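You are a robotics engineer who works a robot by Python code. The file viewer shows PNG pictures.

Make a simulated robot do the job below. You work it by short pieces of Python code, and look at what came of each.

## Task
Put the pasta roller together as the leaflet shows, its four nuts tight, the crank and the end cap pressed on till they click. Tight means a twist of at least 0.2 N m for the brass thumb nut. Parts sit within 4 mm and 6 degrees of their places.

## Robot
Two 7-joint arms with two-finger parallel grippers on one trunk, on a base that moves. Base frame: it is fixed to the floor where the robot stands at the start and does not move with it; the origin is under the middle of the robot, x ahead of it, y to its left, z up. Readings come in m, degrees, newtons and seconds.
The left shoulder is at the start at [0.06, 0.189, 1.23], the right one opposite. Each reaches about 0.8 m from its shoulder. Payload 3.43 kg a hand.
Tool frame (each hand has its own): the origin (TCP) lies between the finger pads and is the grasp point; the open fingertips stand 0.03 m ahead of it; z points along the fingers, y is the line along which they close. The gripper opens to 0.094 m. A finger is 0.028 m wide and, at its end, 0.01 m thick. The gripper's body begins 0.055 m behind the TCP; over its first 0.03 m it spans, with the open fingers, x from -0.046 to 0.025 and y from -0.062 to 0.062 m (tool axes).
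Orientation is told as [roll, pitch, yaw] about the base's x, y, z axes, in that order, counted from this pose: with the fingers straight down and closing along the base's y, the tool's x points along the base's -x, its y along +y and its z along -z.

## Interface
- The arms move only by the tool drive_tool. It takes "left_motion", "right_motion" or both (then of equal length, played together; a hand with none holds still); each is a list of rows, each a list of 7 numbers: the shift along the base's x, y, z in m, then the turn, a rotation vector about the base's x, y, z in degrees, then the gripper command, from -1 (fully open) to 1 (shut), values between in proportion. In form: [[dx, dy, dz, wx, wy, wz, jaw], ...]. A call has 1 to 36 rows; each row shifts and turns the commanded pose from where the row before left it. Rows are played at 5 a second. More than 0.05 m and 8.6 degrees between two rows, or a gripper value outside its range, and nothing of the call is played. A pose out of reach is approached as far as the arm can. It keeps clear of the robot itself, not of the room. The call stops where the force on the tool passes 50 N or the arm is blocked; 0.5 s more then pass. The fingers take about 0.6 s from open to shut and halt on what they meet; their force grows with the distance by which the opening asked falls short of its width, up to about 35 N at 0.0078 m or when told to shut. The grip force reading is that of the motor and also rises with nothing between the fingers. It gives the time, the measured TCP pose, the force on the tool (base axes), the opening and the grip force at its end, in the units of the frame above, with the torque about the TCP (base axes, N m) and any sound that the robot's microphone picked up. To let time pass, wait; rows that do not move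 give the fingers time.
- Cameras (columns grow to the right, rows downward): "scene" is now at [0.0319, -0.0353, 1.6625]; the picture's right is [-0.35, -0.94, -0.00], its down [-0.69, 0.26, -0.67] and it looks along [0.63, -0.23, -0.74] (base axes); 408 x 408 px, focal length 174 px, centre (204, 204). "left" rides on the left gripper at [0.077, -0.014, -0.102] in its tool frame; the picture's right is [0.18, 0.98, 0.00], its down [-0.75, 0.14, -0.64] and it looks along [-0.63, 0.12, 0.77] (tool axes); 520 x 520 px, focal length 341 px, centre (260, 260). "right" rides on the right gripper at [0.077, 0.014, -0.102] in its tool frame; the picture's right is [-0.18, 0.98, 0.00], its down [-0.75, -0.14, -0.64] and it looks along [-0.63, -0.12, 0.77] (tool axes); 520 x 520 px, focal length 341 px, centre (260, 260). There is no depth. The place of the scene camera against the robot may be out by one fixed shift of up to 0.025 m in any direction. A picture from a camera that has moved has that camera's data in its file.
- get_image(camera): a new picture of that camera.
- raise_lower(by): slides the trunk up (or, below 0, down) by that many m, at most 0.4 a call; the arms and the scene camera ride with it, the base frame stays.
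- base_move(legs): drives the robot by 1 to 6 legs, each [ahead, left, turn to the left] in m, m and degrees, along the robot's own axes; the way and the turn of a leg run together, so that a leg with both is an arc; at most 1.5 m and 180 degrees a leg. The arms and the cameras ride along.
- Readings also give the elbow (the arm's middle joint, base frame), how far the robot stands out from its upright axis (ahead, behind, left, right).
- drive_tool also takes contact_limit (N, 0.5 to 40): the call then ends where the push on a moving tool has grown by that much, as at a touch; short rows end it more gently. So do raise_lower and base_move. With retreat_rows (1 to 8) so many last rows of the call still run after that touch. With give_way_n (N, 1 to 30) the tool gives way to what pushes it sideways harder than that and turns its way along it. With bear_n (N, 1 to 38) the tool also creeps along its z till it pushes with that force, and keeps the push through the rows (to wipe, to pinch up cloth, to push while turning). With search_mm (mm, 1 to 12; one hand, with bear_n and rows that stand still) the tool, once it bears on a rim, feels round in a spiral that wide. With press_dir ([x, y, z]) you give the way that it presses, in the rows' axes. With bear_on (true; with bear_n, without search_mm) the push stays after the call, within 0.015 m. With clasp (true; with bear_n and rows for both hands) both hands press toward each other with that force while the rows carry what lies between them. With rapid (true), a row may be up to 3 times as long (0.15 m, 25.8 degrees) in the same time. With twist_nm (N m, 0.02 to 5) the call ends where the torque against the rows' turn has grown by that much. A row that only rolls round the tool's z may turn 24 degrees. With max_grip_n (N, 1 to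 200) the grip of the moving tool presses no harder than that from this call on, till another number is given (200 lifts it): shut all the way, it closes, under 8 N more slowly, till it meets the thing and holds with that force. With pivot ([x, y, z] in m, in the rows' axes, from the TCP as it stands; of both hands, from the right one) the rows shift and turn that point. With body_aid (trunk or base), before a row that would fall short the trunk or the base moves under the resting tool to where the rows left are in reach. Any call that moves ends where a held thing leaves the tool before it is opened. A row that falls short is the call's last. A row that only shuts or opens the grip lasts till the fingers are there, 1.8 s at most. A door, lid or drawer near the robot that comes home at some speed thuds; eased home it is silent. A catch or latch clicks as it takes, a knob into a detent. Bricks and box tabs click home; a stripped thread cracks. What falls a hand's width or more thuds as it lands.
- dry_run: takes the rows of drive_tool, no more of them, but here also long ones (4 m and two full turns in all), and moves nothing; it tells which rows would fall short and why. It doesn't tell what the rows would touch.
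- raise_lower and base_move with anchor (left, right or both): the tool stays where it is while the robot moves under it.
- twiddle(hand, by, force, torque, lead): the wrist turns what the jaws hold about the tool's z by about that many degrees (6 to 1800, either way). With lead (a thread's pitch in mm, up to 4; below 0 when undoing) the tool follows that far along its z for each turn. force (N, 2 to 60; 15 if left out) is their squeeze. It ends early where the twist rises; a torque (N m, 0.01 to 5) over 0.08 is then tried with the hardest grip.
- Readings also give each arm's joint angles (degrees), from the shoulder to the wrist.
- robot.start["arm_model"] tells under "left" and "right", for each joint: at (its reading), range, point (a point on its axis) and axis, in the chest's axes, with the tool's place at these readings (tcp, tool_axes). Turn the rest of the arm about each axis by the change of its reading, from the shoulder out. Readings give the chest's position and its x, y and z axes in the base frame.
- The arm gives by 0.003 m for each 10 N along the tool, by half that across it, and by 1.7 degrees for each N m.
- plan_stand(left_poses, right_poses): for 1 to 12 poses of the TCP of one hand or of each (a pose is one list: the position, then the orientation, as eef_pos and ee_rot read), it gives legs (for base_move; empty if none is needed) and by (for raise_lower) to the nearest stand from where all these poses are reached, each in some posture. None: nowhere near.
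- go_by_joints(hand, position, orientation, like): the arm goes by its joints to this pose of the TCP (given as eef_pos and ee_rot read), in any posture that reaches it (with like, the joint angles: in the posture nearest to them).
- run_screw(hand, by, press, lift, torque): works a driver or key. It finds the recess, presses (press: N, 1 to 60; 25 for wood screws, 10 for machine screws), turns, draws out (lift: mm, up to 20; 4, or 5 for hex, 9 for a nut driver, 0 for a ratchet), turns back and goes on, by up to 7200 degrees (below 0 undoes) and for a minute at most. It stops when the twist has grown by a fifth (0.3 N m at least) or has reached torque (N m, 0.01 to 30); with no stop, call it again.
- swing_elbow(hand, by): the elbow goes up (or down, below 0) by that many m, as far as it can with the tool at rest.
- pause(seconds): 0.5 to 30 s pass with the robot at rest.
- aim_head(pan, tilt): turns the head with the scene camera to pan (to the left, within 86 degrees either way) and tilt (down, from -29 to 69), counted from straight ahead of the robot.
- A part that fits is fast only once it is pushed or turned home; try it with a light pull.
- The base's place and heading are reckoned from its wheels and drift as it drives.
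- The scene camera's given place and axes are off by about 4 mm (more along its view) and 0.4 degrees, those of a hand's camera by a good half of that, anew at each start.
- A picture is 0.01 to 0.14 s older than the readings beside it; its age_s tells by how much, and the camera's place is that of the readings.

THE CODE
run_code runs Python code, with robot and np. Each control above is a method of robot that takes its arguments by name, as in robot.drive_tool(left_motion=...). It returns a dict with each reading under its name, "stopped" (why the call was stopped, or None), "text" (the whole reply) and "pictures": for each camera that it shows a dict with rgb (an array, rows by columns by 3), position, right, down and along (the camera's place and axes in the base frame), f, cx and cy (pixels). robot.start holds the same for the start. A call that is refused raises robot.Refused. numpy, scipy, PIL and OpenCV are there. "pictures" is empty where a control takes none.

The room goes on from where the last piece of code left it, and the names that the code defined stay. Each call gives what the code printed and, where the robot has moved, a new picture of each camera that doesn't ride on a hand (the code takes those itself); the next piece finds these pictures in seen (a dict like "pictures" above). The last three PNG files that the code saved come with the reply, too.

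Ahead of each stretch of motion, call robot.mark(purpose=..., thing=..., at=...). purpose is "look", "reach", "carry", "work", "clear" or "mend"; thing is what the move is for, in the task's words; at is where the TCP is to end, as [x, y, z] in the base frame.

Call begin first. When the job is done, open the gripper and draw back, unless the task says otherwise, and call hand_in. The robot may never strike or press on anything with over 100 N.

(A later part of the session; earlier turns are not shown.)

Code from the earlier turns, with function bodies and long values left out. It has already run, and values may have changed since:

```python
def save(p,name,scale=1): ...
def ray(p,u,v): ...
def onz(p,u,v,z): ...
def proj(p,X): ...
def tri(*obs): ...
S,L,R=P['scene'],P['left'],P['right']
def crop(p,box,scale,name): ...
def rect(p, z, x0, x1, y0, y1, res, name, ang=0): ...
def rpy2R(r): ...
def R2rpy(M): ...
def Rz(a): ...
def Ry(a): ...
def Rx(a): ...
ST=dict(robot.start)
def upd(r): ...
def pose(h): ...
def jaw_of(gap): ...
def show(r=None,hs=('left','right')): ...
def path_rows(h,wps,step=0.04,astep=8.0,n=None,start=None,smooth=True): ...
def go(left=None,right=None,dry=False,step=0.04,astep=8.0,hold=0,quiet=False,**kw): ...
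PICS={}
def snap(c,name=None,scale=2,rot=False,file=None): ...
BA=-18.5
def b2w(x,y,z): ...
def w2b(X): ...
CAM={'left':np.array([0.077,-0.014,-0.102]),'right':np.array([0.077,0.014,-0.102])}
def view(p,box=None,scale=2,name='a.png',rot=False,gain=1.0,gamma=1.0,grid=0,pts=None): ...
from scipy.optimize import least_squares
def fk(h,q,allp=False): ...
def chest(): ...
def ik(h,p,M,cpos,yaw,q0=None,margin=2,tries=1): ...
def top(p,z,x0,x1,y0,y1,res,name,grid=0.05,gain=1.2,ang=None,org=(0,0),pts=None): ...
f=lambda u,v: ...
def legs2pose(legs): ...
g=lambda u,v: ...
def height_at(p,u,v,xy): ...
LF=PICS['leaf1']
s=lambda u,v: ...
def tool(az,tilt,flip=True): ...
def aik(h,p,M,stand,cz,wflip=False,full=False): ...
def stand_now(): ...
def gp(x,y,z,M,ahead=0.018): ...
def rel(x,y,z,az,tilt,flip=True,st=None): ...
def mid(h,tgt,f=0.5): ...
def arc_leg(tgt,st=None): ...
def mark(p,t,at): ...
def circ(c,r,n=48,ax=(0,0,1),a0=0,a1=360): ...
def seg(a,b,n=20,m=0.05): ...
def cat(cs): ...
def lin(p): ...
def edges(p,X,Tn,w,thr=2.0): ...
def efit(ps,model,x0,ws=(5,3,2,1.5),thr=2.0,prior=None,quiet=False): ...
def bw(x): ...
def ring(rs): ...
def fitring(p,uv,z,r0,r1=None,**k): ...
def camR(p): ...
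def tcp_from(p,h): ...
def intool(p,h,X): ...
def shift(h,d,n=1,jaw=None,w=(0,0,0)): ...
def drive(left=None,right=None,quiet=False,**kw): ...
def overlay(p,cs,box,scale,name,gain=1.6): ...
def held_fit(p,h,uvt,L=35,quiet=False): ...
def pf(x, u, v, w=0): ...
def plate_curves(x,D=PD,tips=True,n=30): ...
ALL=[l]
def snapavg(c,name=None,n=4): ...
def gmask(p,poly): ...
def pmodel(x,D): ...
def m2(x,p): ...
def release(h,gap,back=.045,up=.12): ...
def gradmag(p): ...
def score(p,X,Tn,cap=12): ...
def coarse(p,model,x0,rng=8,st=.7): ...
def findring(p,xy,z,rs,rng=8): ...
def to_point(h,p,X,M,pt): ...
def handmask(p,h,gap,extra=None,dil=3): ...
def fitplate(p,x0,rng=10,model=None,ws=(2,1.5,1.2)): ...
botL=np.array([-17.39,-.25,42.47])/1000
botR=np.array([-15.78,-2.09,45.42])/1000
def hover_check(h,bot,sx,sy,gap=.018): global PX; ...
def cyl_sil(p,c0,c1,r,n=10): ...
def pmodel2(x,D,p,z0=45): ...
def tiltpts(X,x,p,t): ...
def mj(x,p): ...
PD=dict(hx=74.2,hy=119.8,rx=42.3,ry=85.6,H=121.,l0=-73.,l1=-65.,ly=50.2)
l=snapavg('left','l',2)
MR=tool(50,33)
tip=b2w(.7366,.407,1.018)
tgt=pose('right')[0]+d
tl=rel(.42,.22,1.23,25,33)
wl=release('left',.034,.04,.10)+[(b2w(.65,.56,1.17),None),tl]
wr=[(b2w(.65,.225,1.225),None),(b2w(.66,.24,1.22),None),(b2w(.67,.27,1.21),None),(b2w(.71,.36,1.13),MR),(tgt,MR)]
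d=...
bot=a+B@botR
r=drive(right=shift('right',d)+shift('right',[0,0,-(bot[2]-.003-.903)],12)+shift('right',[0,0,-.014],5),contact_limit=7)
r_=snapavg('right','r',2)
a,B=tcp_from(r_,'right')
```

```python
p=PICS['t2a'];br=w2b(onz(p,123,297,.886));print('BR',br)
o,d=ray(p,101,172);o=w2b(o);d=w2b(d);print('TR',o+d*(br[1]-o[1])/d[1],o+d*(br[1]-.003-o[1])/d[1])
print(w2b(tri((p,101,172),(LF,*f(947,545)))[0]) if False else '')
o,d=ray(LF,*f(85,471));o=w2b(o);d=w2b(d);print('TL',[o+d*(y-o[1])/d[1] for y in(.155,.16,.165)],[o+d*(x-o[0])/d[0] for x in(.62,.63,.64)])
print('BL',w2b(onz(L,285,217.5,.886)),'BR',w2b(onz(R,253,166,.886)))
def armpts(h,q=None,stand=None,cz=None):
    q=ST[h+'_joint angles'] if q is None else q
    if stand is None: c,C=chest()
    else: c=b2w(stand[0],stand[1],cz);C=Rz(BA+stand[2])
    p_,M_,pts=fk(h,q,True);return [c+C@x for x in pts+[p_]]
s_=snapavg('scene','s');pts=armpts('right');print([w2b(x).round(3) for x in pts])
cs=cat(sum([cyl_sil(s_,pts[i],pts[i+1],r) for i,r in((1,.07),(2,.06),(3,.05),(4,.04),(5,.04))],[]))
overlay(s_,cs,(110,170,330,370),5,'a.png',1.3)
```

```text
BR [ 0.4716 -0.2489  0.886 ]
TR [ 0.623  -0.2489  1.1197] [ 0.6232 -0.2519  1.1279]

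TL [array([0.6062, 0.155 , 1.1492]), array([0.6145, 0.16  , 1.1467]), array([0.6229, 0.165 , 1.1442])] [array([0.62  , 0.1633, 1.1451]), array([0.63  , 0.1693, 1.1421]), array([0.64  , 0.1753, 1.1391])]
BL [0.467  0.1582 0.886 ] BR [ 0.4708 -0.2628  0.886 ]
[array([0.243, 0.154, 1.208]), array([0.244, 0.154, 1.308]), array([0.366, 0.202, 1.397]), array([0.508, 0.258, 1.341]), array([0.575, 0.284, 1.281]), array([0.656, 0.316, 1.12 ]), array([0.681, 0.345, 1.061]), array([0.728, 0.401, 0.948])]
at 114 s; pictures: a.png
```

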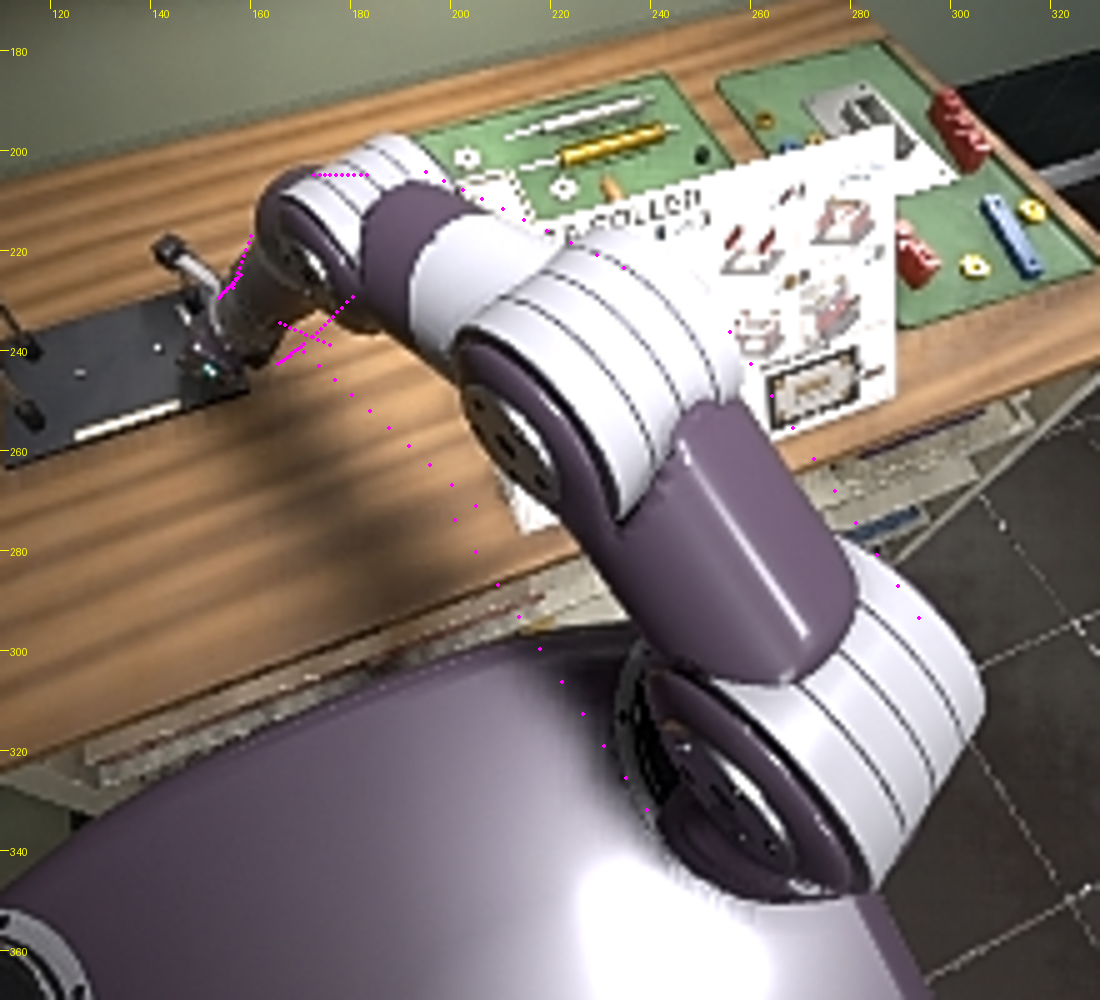

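```python
LP=np.array([b2w(.468+.155*s,y,.886+.257*s) for s in np.linspace(0,1,16) for y in np.linspace(-.263,.16,44)]+[b2w(.655-.09*s,y,.886+.16*s) for s in np.linspace(0,1,8) for y in np.linspace(-.2,.1,20)])
def segd(P_,a,b):
    t=np.clip((P_-a)@(b-a)/((b-a)@(b-a)),0,1);return np.linalg.norm(P_-a-np.outer(t,b-a),axis=1).min()
def boxd(P_,p,M,lo,hi):
    q=(P_-p)@M;return np.linalg.norm(np.maximum(np.maximum(np.array(lo)-q,q-np.array(hi)),0),axis=1).min()
def handd(P_,p,M,h,gap=.04):
    return dict(fing=min(boxd(P_,p,M,(-.014,gap/2,-.055),(.014,gap/2+.018,.03)),boxd(P_,p,M,(-.014,-gap/2-.018,-.055),(.014,-gap/2,.03))),body=boxd(P_,p,M,(-.046,-.062,-.135),(.028,.062,-.055)),cam=np.linalg.norm(P_-(p+M@(CAM[h]+[.005,0,-.007])),axis=1).min()-.028)
def clear(h,q=None,stand=None,cz=None,P_=None):
    P_=LP if P_ is None else P_;pts=armpts(h,q,stand,cz)
    return [round(segd(P_,pts[i],pts[i+1])-r,3) for i,r in((1,.065),(2,.06),(3,.05),(4,.042),(5,.045))]
def report(h,p,M,stand,cz):
    al=[(m,q) for m,q in aik(h,p,M,stand,cz,full=True) if m>1]
    if not al: print(h,'unreachable',aik(h,p,M,stand,cz));return
    al.sort(key=lambda t:t[1][1:4].sum());ph=lambda q:round(q[1:4].sum()-90)
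    print(h,'slope',ph(al[0][1]),'..',ph(al[-1][1]),'clear',min(clear(h,al[0][1],stand,cz)),'..',min(clear(h,al[-1][1],stand,cz)),'best',aik(h,p,M,stand,cz),{k:round(v,3) for k,v in handd(LP,p,M,h).items()})
st=(.148,.15,-25);ML=tool(-.5,10)
report('left',gp(.829,.117,.896,ML,.03),ML,st,1.3);report('left',gp(.829,.117,1.06,ML,.03),ML,st,1.3)
M=tool(90,10);report('left',gp(.723,.497,.905,M,.03),M,st,1.3);report('left',gp(.723,.497,1.06,M,.03),M,st,1.3)
M=tool(45,10);report('left',gp(.78,.3,1.06,M,.03),M,st,1.3)
```

```text
left slope 29 .. 44 clear 0.026 .. 0.066 best (15.0, array([   6.,   84.,    2.,   47.,   -5.,   37., -157.])) {'fing': np.float64(0.159), 'body': np.float64(0.141), 'cam': np.float64(0.252)}
left slope 27 .. 35 clear 0.15 .. 0.15 best (9.4, array([   6.,   61.,    3.,   62.,   -5.,   46., -158.])) {'fing': np.float64(0.177), 'body': np.float64(0.142), 'cam': np.float64(0.243)}
left slope 39 .. 62 clear 0.223 .. 0.256 best (28.8, array([ 45.,  70.,   6.,  76., -22.,  26., -91.])) {'fing': np.float64(0.336), 'body': np.float64(0.274), 'cam': np.float64(0.383)}
left slope 34 .. 49 clear 0.29 .. 0.29 best (16.4, array([ 45.,  48.,   6.,  85., -15.,  39., -98.])) {'fing': np.float64(0.315), 'body': np.float64(0.274), 'cam': np.float64(0.381)}
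left slope 30 .. 49 clear 0.154 .. 0.154 best (20.0, array([  22.,   48.,    5.,   86.,  -13.,   35., -122.])) {'fing': np.float64(0.182), 'body': np.float64(0.146), 'cam': np.float64(0.247)}
at 114 s; pictures: none, as the robot has not moved
```

```python
tr=rel(.44,-.17,1.23,35,30)
mark('clear','spacer',tr[0])
wr=release('right',.034,.04,.11)+[(b2w(.68,.32,1.2),None),tr]
go(right=wr,quiet=True)
mark('reach','pan',b2w(.826,.117,.926))
r=upd(robot.base_move(legs=[arc_leg((.125,.15,-25))]));print(r['stopped'],stand_now())
hl=gp(.829,.117,.965,ML,.03)
wl=[(b2w(.70,.2,1.225),tool(0,25),jaw_of(.03)),(b2w(.79,.15,1.14),tool(0,14)),(hl,ML,jaw_of(.024))]
r=go(left=wl+[(hl-[0,0,.07],ML)],dry=True);report('left',hl-[0,0,.07],ML,stand_now(),1.3);print(w2b(pose('left')[0]))
```

```text
None (np.float64(0.12530439200221832), np.float64(0.15401879542755295), -25.299999999999997)
13 rows; every row is in reach
left slope 27 .. 35 clear 0.019 .. 0.042 best (9.4, array([   6.,   96.,   -8.,   37.,   -4.,   46., -159.])) {'fing': np.float64(0.159), 'body': np.float64(0.141), 'cam': np.float64(0.252)}
[0.5992 0.1707 1.2327]
at 120 s; pictures: scene
```

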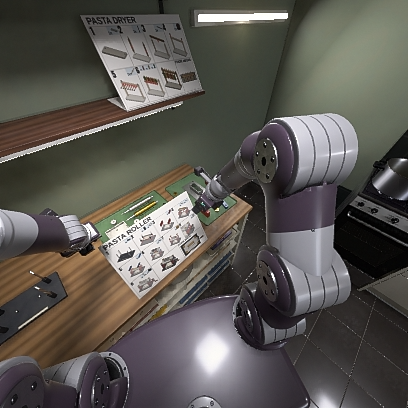

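```python
go(left=wl,hold=1);print(clear('left'))
l=snapavg('left','l');view(l,(0,0,520,340),2.5,'a.png',False,1.1,grid=20);top(l,0.904,0.72,0.98,-0.1,0.2,0.0003,'c.png',0.02,1.0);
```

```text
t 123.0 stopped: None
  left [ 0.8169 -0.1482  0.993 ] [  0.    9.7 160.9] F [-0.6, 0.3, 0.6] T [-0.03, -0.01, -0.01] gap 0.0247 gf 0.0 q [6.7, 83.5, -9.5, 53.5, -4.4, 43.1, -159.1]
  > left joints allow a turn about the tool's z of: [10.0, -330.0]
  > stops so far: 2
[np.float64(0.227), np.float64(0.143), np.float64(0.118), np.float64(0.103), np.float64(0.126)]
at 123 s; pictures: scene, a.png, c.png
```

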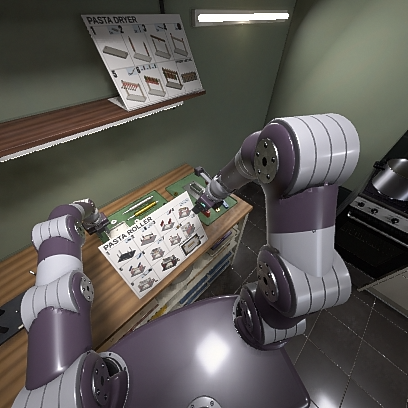

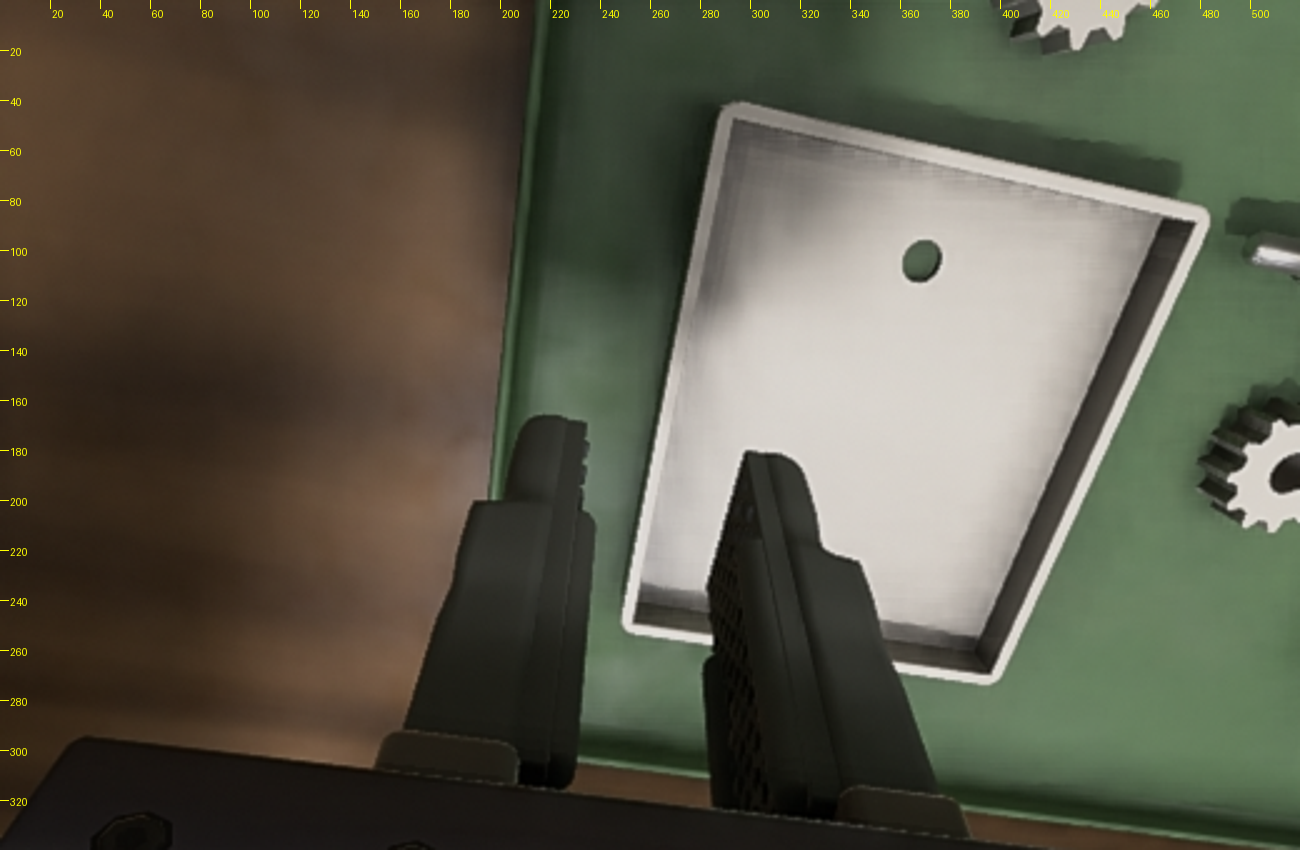

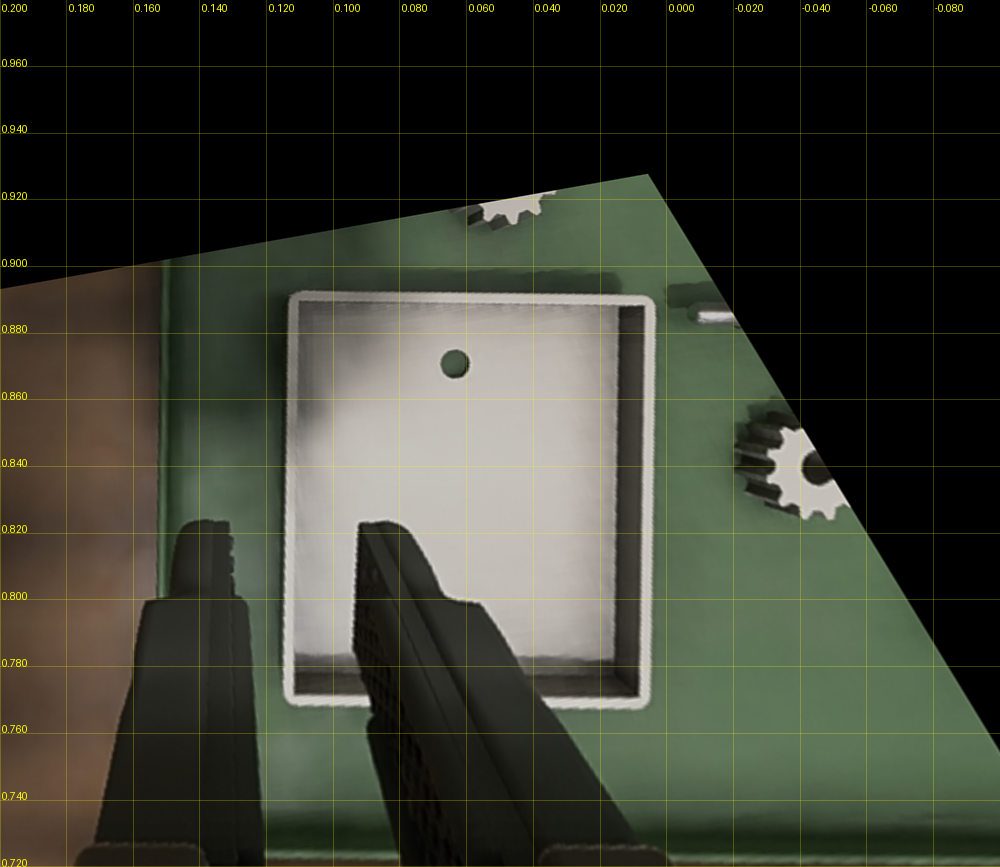

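```python
def rectc(F,hx,hy,z,n=14,m=.08):
    c=[(-hx,-hy),(-hx,hy),(hx,hy),(hx,-hy)];return [seg(F(*c[i],z),F(*c[(i+1)%4],z),n,m) for i in range(4)]
def panm(x,D):
    F=lambda u,v,w:pf(x,u,v,w)
    return cat(rectc(F,D[0],D[1],0)+[circ(F(s*D[2],0,-D[3]),.0045,24) for s in(-1,1)])
handmask(l,'left',.0247)
x=efit(l,lambda x,p:panm([x[0],x[1],x[2],904],[x[3],x[4],39.7,x[5]]),[830,59,-.7,62,55,13],ws=(3,2,1.5))
PAN=[x[3],x[4],39.7,x[5]];px=[x[0],x[1],x[2],904]
overlay(l,panm(px,PAN),(220,20,500,300),3,'a.png',1.1)
ML=tool(x[2],10);G=pf(px,3,PAN[1]-1.5,-9);d,w=to_point('left',l,G,ML,(0,0,.03));print(w2b(G),d,w)
print(go(left=[(pose('left')[0]+d,ML)],dry=True)['text'])
for pt in ((247.5,85),(308,127)): pass
r2_=ALL[-2] if False else None
```

```text
fit [830.43  59.22  -0.73  61.72  55.18  13.99] n 70 / 104 inl 66 med 0.1
[0.8341 0.1129 0.895 ] [ 0.0055 -0.0082 -0.0688] [-0.0385 -0.2421 -0.0945]
2 rows; every row is in reach
every row is in reach
at 123 s; pictures: scene, a.png
```

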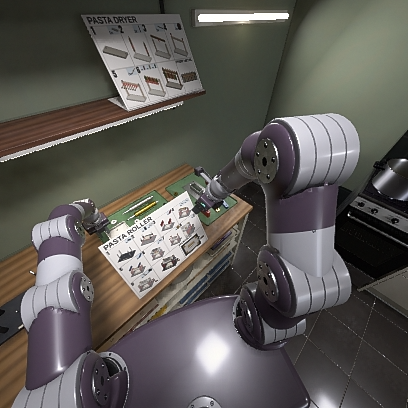

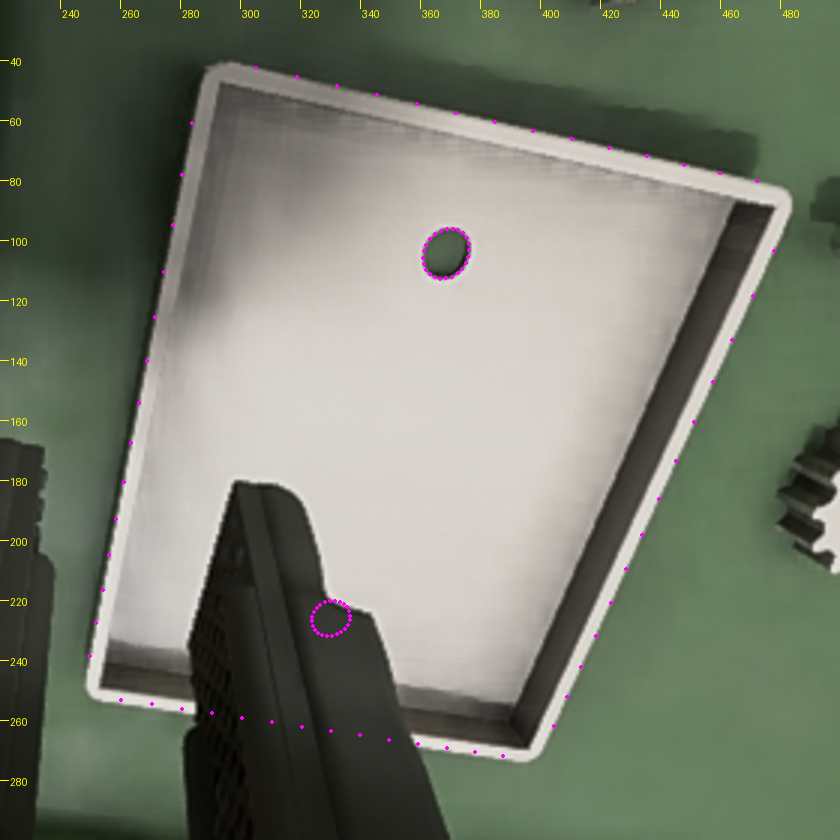

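```python
mark('reach','pan',pose('left')[0]+d)
drive(left=shift('left',d+[0,0,.012],2,w=w),quiet=True)
r=drive(left=shift('left',[0,0,-.012],3),contact_limit=5);print(clear('left'))
l=snapavg('left','l');handmask(l,'left',.0247)
px=efit(l,lambda x,p:panm(x,PAN),px,ws=(5,3,2,1.5));G=pf(px,3,PAN[1]-1.5,-9);print(intool(l,'left',G)*1000)
overlay(l,panm(px,PAN),(140,0,520,330),2.5,'a.png',1.1)
```

```text
t 124.9 stopped: None
  left [ 0.8232 -0.1579  0.9235] [  0.3  10.  161.1] F [0.4, 0.0, 0.2] T [0.0, 0.01, 0.0] gap 0.0247 gf 0.1 q [6.5, 107.2, -12.9, 21.3, -3.5, 54.6, -160.0]
  > left joints allow a turn about the tool's z of: [10.0, -330.0]
  > stops so far: 2
[np.float64(0.197), np.float64(0.046), np.float64(0.015), np.float64(0.021), np.float64(0.129)]
   fit [830.    60.37  -0.75 903.24] n 57 / 104 inl 57 med 0.17
[-2.3706 -0.3881 28.409 ]
at 125 s; pictures: scene, a.png
```

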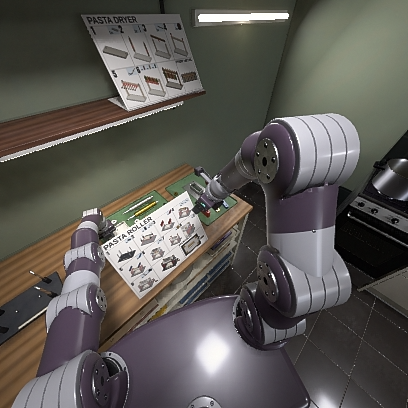

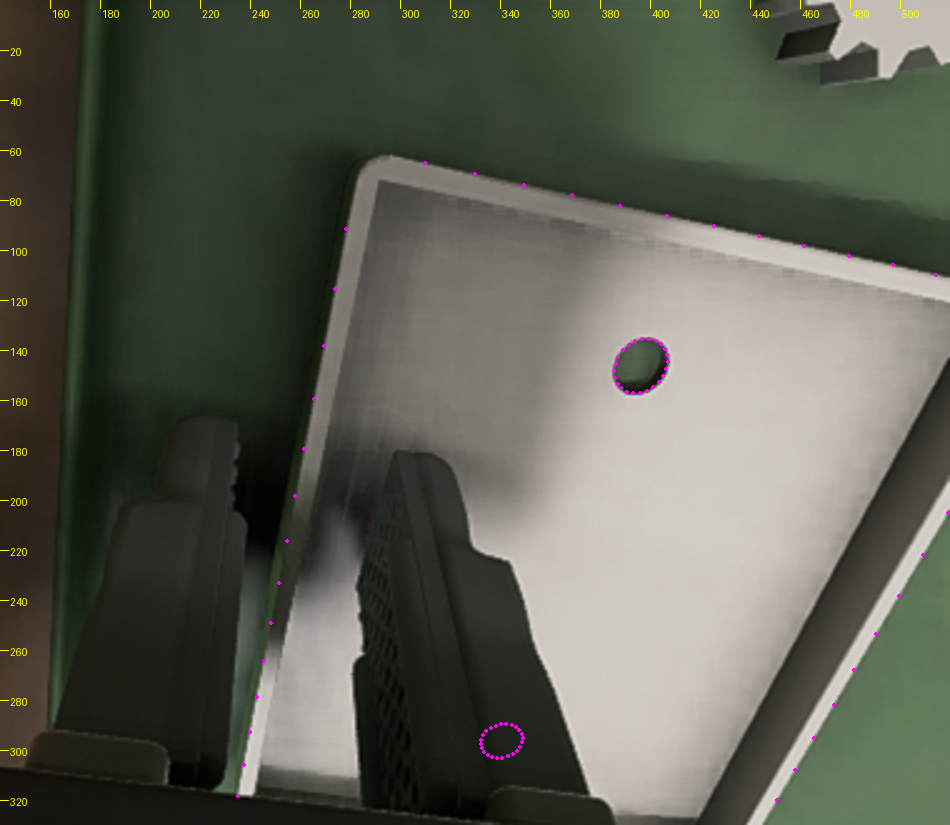

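```python
drive(left=shift('left',[0,0,0],1,1))
pl_,Ml_=pose('left');M2=tool(90,10);over=gp(.723,.497,1.045,M2,.03)
wl=[(pl_+b2w(-.003,0,.04),None),(b2w(.80,.16,1.07),tool(10,10)),(b2w(.75,.33,1.08),tool(55,10)),(over,M2)]
r=go(left=wl,dry=True)
if 'every row' in r['text'] and ST['left_finger_gap']<.006:
    mark('carry','pan',over-[0,0,.14])
    go(left=wl,hold=1)
    l=snapavg('left','l');view(l,(0,0,520,340),2.5,'a.png',False,1.3,grid=20)
```

```text
t 125.4 stopped: None
  left [ 0.8231 -0.1578  0.9231] [  0.3  10.  161. ] F [0.3, -0.3, 0.8] T [0.03, -0.01, -0.01] gap 0.0005 gf 34.5 q [6.5, 107.3, -12.8, 21.0, -3.5, 54.7, -160.0]
  > left joints allow a turn about the tool's z of: [10.0, -330.0]
  > stops so far: 2
17 rows; every row is in reach
t 129.5 stopped: None
  left [0.8415 0.2378 1.077 ] [  -0.2   10.2 -108.5] F [0.4, -0.5, -1.1] T [0.03, 0.0, -0.01] gap 0.0005 gf 34.5 q [44.3, 54.7, 1.6, 81.1, -15.0, 40.3, -97.7]
  > left joints allow a turn about the tool's z of: [70.0, -270.0]
  > stops so far: 2
at 129 s; pictures: scene, a.png
```

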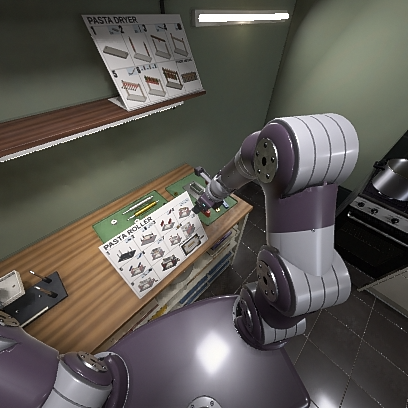

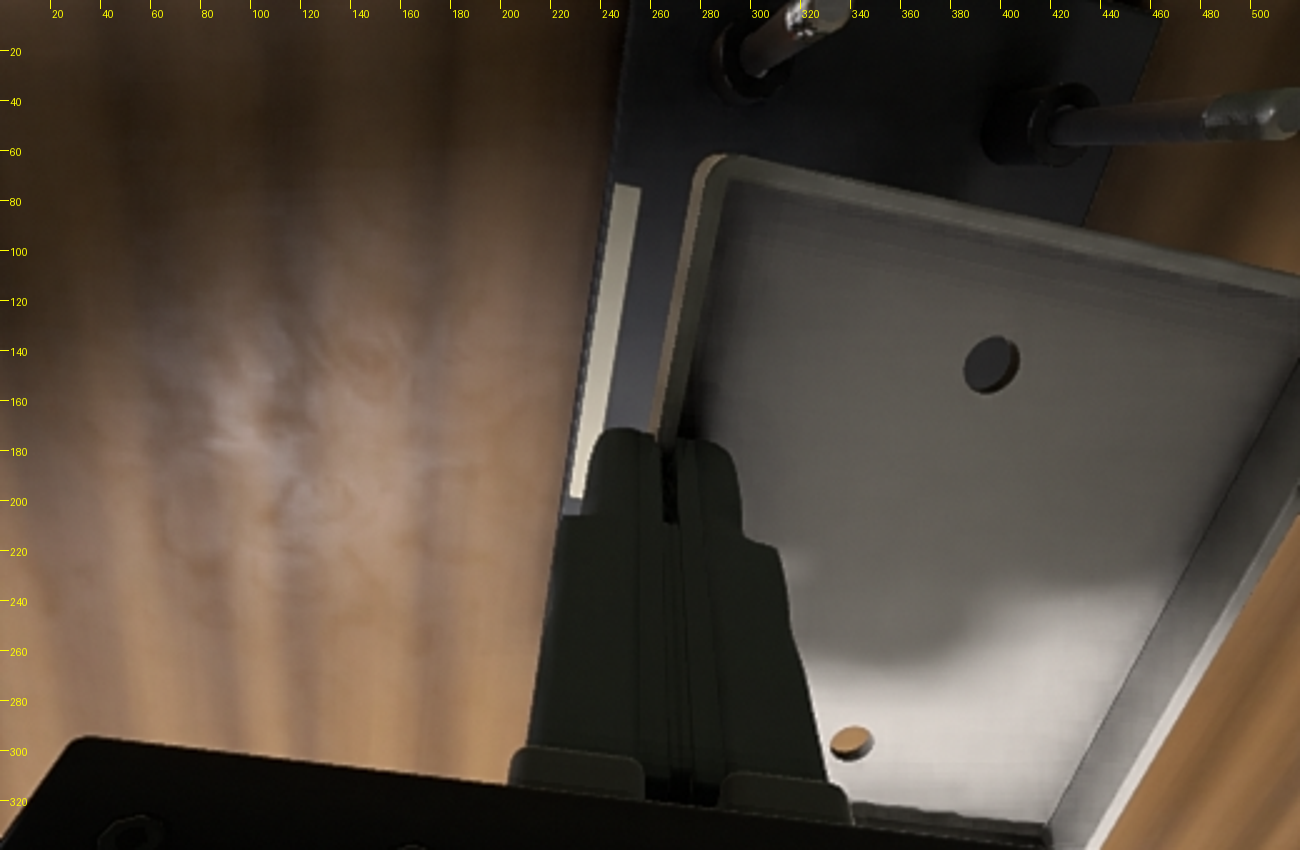

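```python
def pfit_pts(p,obs,x0,zw=.5):
    def fr(x): return np.concatenate([proj(p,pf(x,*X))-np.array(uv) for X,uv in obs]+[[(x[3]-x0[3])*zw]])
    r=least_squares(fr,x0);print('   pts fit',r.x.round(2),'res',r.fun.round(1));return r.x
a,B=tcp_from(l,'left')
def panfit(l,x0):
    handmask(l,'left',.002);return efit(l,lambda x,p:panm(x,PAN),x0,ws=(4,3,2,1.5))
c0=w2b(a+B@np.array([-.0024-.003,0,.0284])+b2w(.0537,0,.009))*1000
px=panfit(l,[c0[0],c0[1]-6,90,c0[2]]);panT=B.T@(pf(px,0,0,-PAN[3]-3)-a);panYaw=px[2]
print(panT*1000)
PX=pfit_pts(l,[((-73,50.2,.3),(246,73.3)),((-65,50.2,.3),(256.2,74.5)),((-73,-50.2,.3),(227.7,198.3)),((42.3,85.6,121),(511,45.5)),((-42.3,85.6,121),(331,3.5))],[778,494,0,897])
overlay(l,cat([pmodel2(PX,PD,l),panm(px,PAN)]),(200,0,520,330),3.5,'a.png',1.5)
print('pan-plate',px[:3]-PX[:3])
```

```text
fit [ 776.36  485.68   89.87 1057.67] n 18 / 104 inl 16 med 0.05
[-13.6478  53.4999  35.1568]
   pts fit [781.37 493.55  -0.21 894.25] res [ 0.1  0.7  0.2  1.7  0.2 -0.6  0.5  0.7 -0.7 -1.5 -1.4]
pan-plate [-5.0136 -7.8674 90.0783]
at 129 s; pictures: a.png
```

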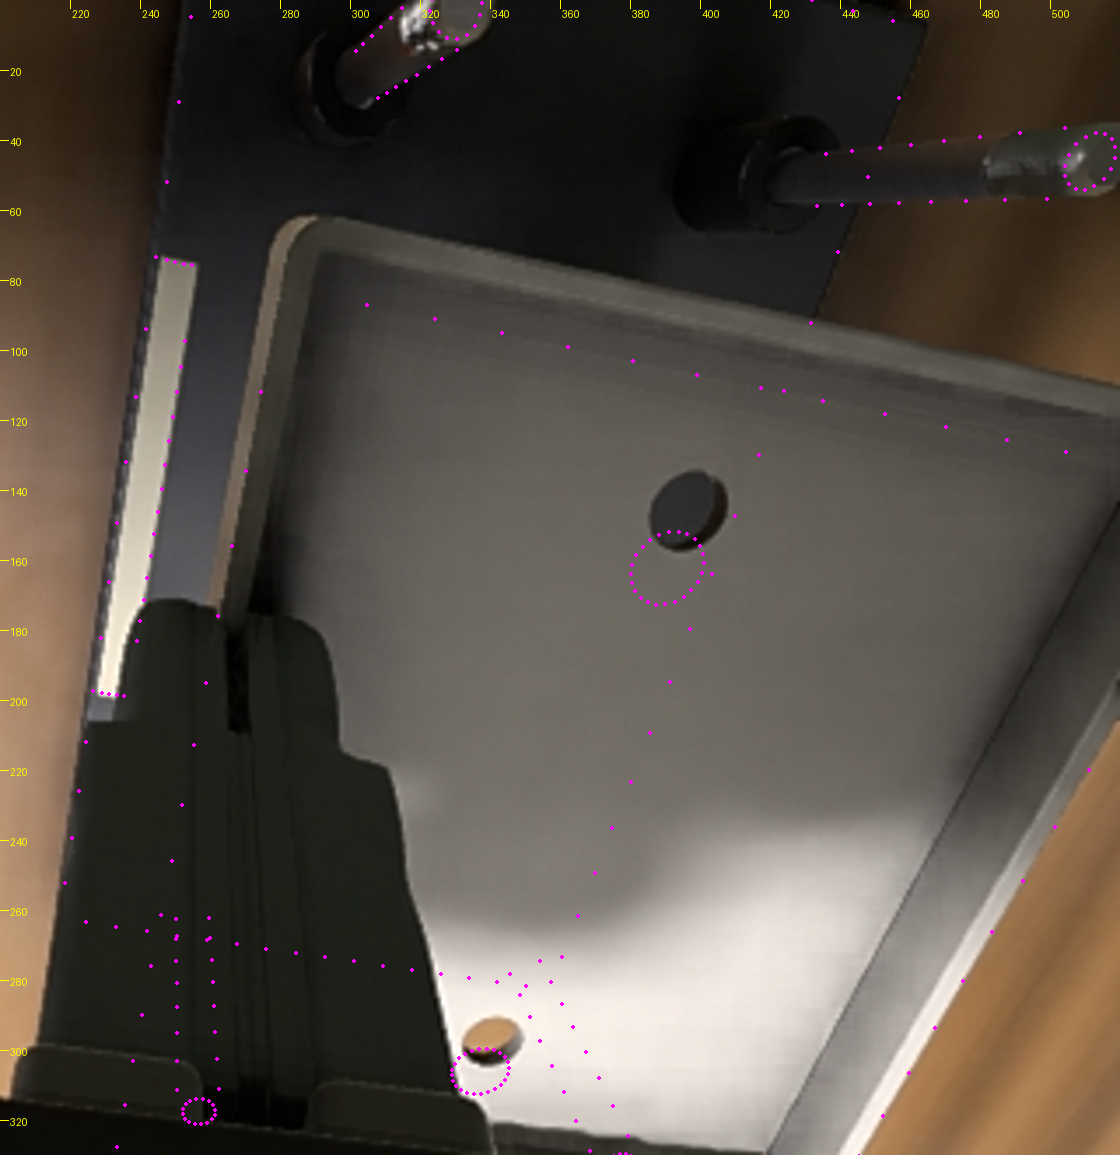

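```python
px=panfit(l,[px[0]+.5,px[1]+7.3,89.9,px[3]]);panT=B.T@(pf(px,0,0,-PAN[3]-3)-a);print(panT*1000,proj(l,pf(px,39.7,0,-PAN[3])),proj(l,pf(px,-39.7,0,-PAN[3])))
dyaw=PX[2]+90-px[2];M2=Rz(dyaw)@B
X=pf(PX,0,0);X[2]=.897+.016
d,w=to_point('left',l,X,M2,panT);print(w2b(d)*1000,w)
if np.linalg.norm(d[:2])<.012 and abs(dyaw)<2:
    drive(left=shift('left',[d[0],d[1],-.015],1,w=w)+shift('left',[0,0,d[2]+.015],5)+shift('left',[0,0,0]),contact_limit=None) if False else drive(left=shift('left',[d[0],d[1],-.015],1,w=w)+shift('left',[0,0,d[2]+.015],5)+shift('left',[0,0,0]))
    l=snapavg('left','l');view(l,(140,0,520,330),3.5,'a.png',False,1.6,grid=20)
```

```text
fit [ 776.24  492.6    89.77 1057.88] n 58 / 104 inl 44 med 0.35
[-6.7983 53.3707 36.162 ] [396.6619 146.4679] [340.712 296.284]
[   5.134     0.9364 -127.8943] [-0.     -0.      0.0121]
t 131.8 stopped: None
  left [0.848  0.2346 0.947 ] [  -0.2   10.2 -108.6] F [-0.8, -0.1, -0.6] T [0.05, 0.03, 0.03] gap 0.0005 gf 34.2 q [43.9, 72.9, 4.5, 68.1, -18.2, 32.6, -93.5]
  > left joints allow a turn about the tool's z of: [80.0, -260.0]
  > stops so far: 2
at 132 s; pictures: scene, a.png
```

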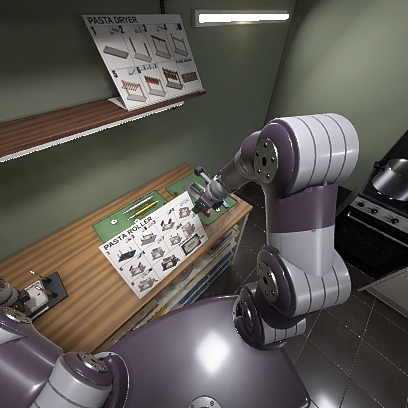

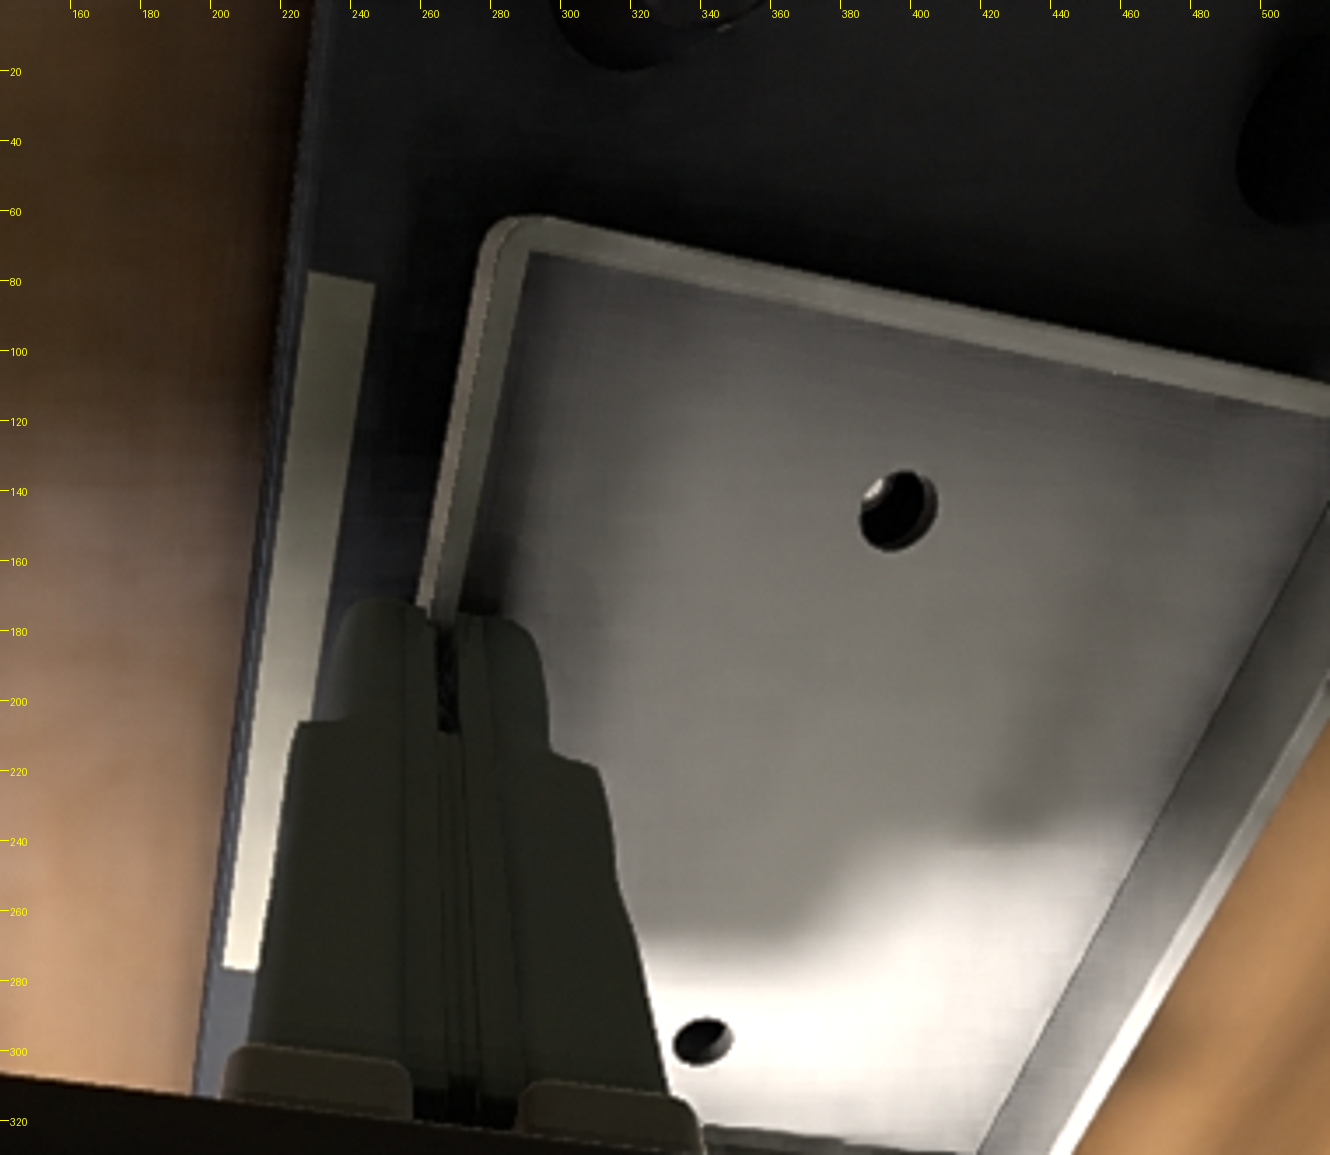

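```python
a,B=tcp_from(l,'left')
PX=pfit_pts(l,[((-73,50.2,.3),(228,77.3)),((-65,50.2,.3),(247,81)),((-73,-50.2,.3),(203.4,275.8))],[781.4,493.5,-.2,897],.3)
pc=a+B@panT;print('pan bottom',w2b(pc),'offset',w2b(pf(PX,0,0)-pc)*1000)
zh=pc[2]+.003
h1=onz(l,396.6,145.6,zh);h2=onz(l,340.7,297.3,zh);print(w2b(h1),w2b(h2),np.degrees(np.arctan2(-w2b(h1-h2)[0],w2b(h1-h2)[1])))
for z in(.902,.905,.908): print(z,w2b(onz(l,387.5,139.5,z)-h1)*1000)
p=r_;print(height_at(p,249.5,84.5,onz(p,251.3,89.5,.897)))
view(l,(370,125,420,170),16,'a.png',False,2.5,grid=10);view(r_,(230,65,275,110),16,'b.png',False,2,grid=10)
```

```text
pts fit [781.73 494.21  -0.21 898.05] res [ 0.1 -0.1 -0.1  0.1  0.  -0.1  0.3]
pan bottom [0.7834 0.4927 0.9103] offset [ -1.6395   1.5554 -12.2468]
[0.7834 0.5327 0.9133] [0.7834 0.4523 0.9133] 0.013309394028154842
0.902 [ -0.0351   0.4084 -11.2926]
0.905 [-1.29    0.7452 -8.2926]
0.908 [-2.545   1.0821 -5.2926]
(np.float64(0.9035331581154706), np.float64(4.5918858437875434e-05))
at 132 s; pictures: a.png, b.png
```

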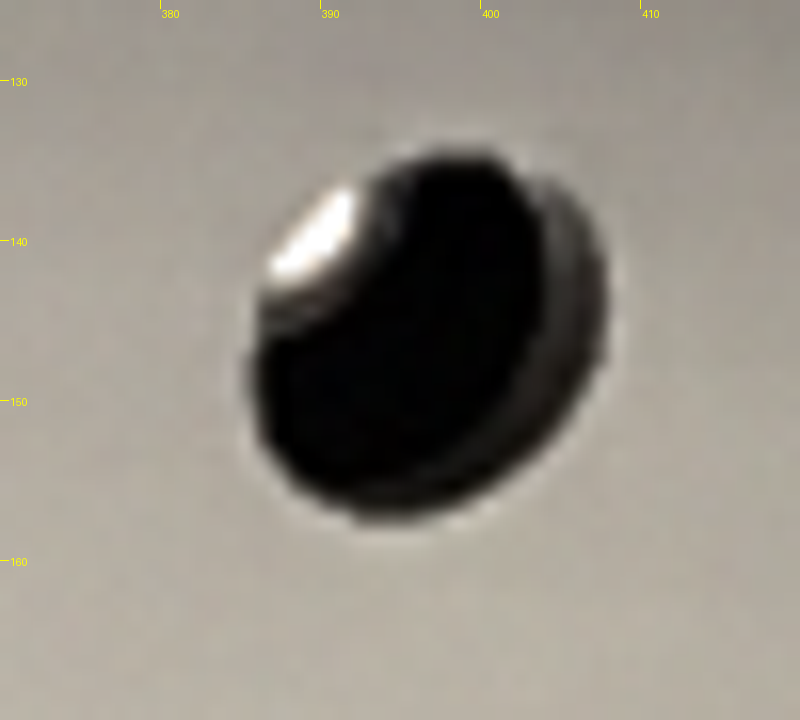

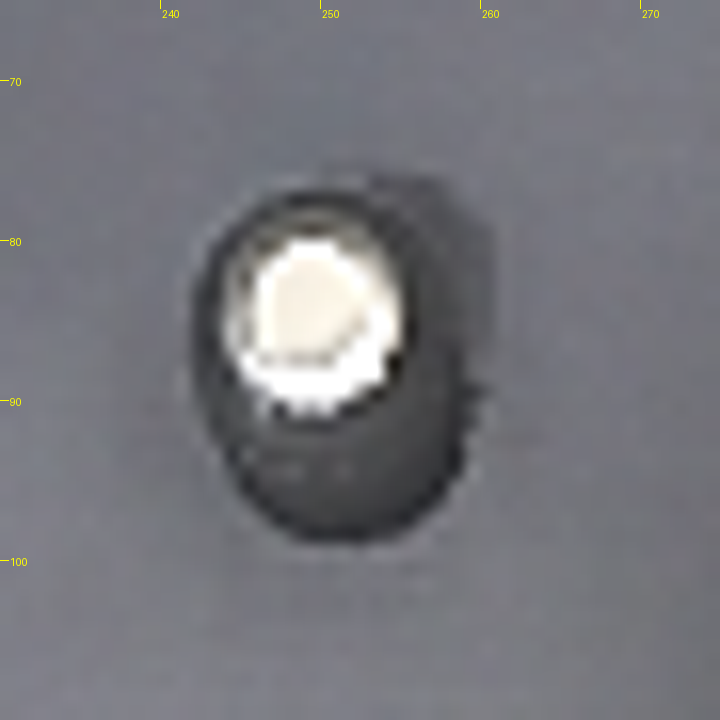

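```python
r=drive(left=shift('left',b2w(-.0016,.0014,0),1,w=(0,0,-.15))+shift('left',[0,0,-.018],8),contact_limit=4)
l=snapavg('left','l');a,B=tcp_from(l,'left');print(w2b(a+B@panT));view(l,(140,0,520,330),3,'a.png',False,1.6,grid=20)
```

```text
t 134.1 stopped: stopped in row 9 (left hand): the force on the tool changed by as much as was asked; the commanded pose now lies on the row's line, as far along as the tool got
  left [0.8468 0.238  0.9347] [  -0.1   10.1 -108.6] F [-0.6, -1.2, 0.2] T [0.04, -0.03, -0.04] gap 0.0005 gf 33.9 q [44.4, 74.6, 4.8, 66.8, -18.3, 31.9, -93.8]
  > left joints allow a turn about the tool's z of: [80.0, -270.0]
  > stops so far: 2
  > stopped in row 9 (left hand): the force on the tool changed by as much as was asked; the commanded pose now lies on the row's line, as far along as the tool got
[0.7802 0.4945 0.8987]
at 134 s; pictures: scene, a.png
```

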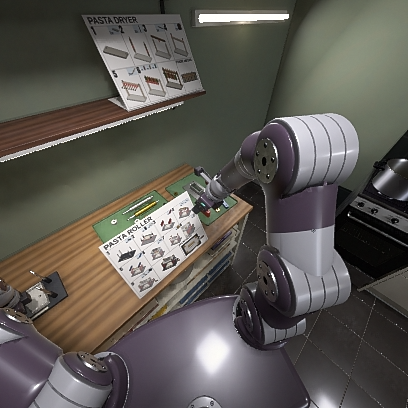

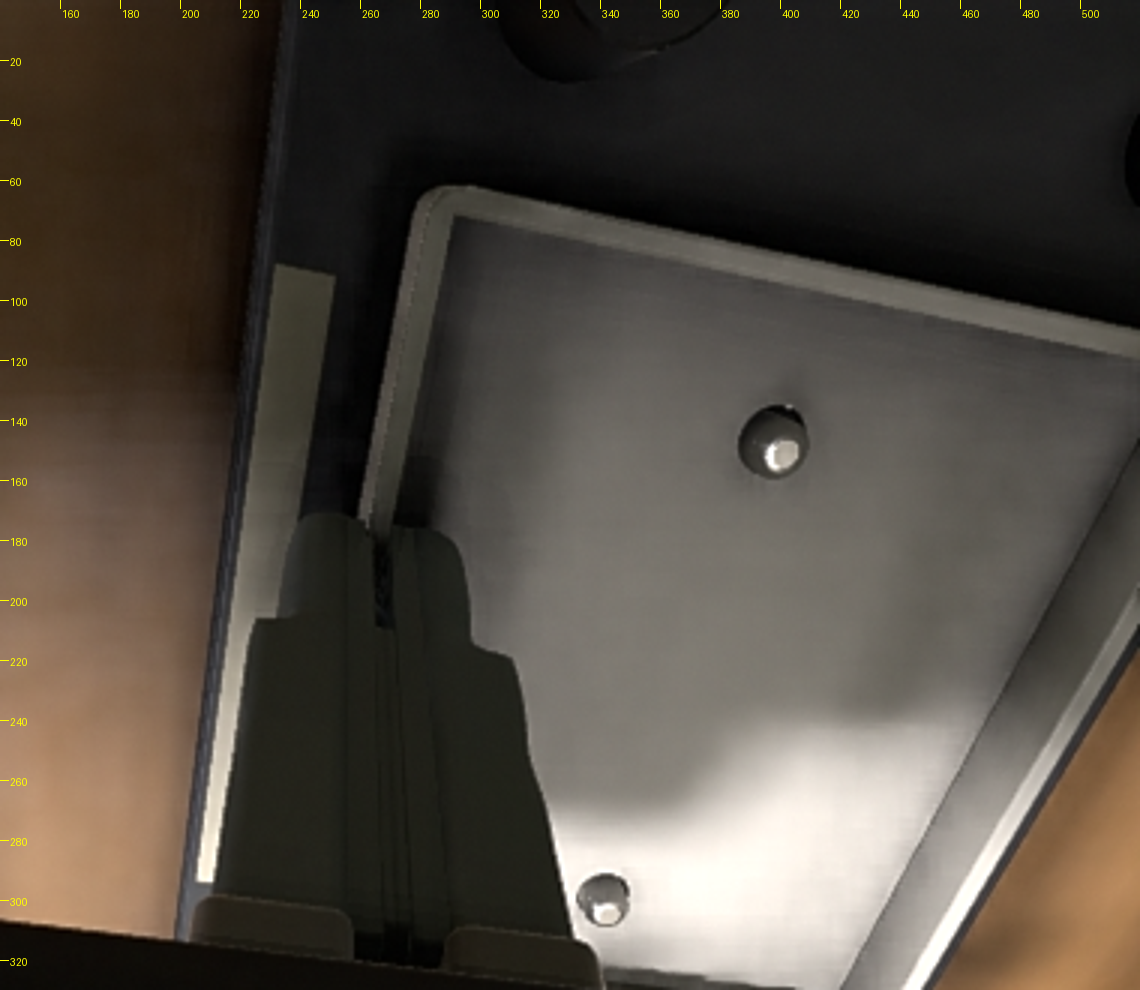

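```python
top(ALL[8],0.931,0.555,0.695,-0.40,-0.335,0.00012,'a.png',0.01,1.0)
top(PICS['t2a'],0.931,0.68,0.82,-0.61,-0.52,0.00015,'b.png',0.01,1.0)
view(LF,(105,140,260,215),9,'c.png',True,1.4)
```

```text
at 134 s; pictures: a.png, b.png, c.png
```

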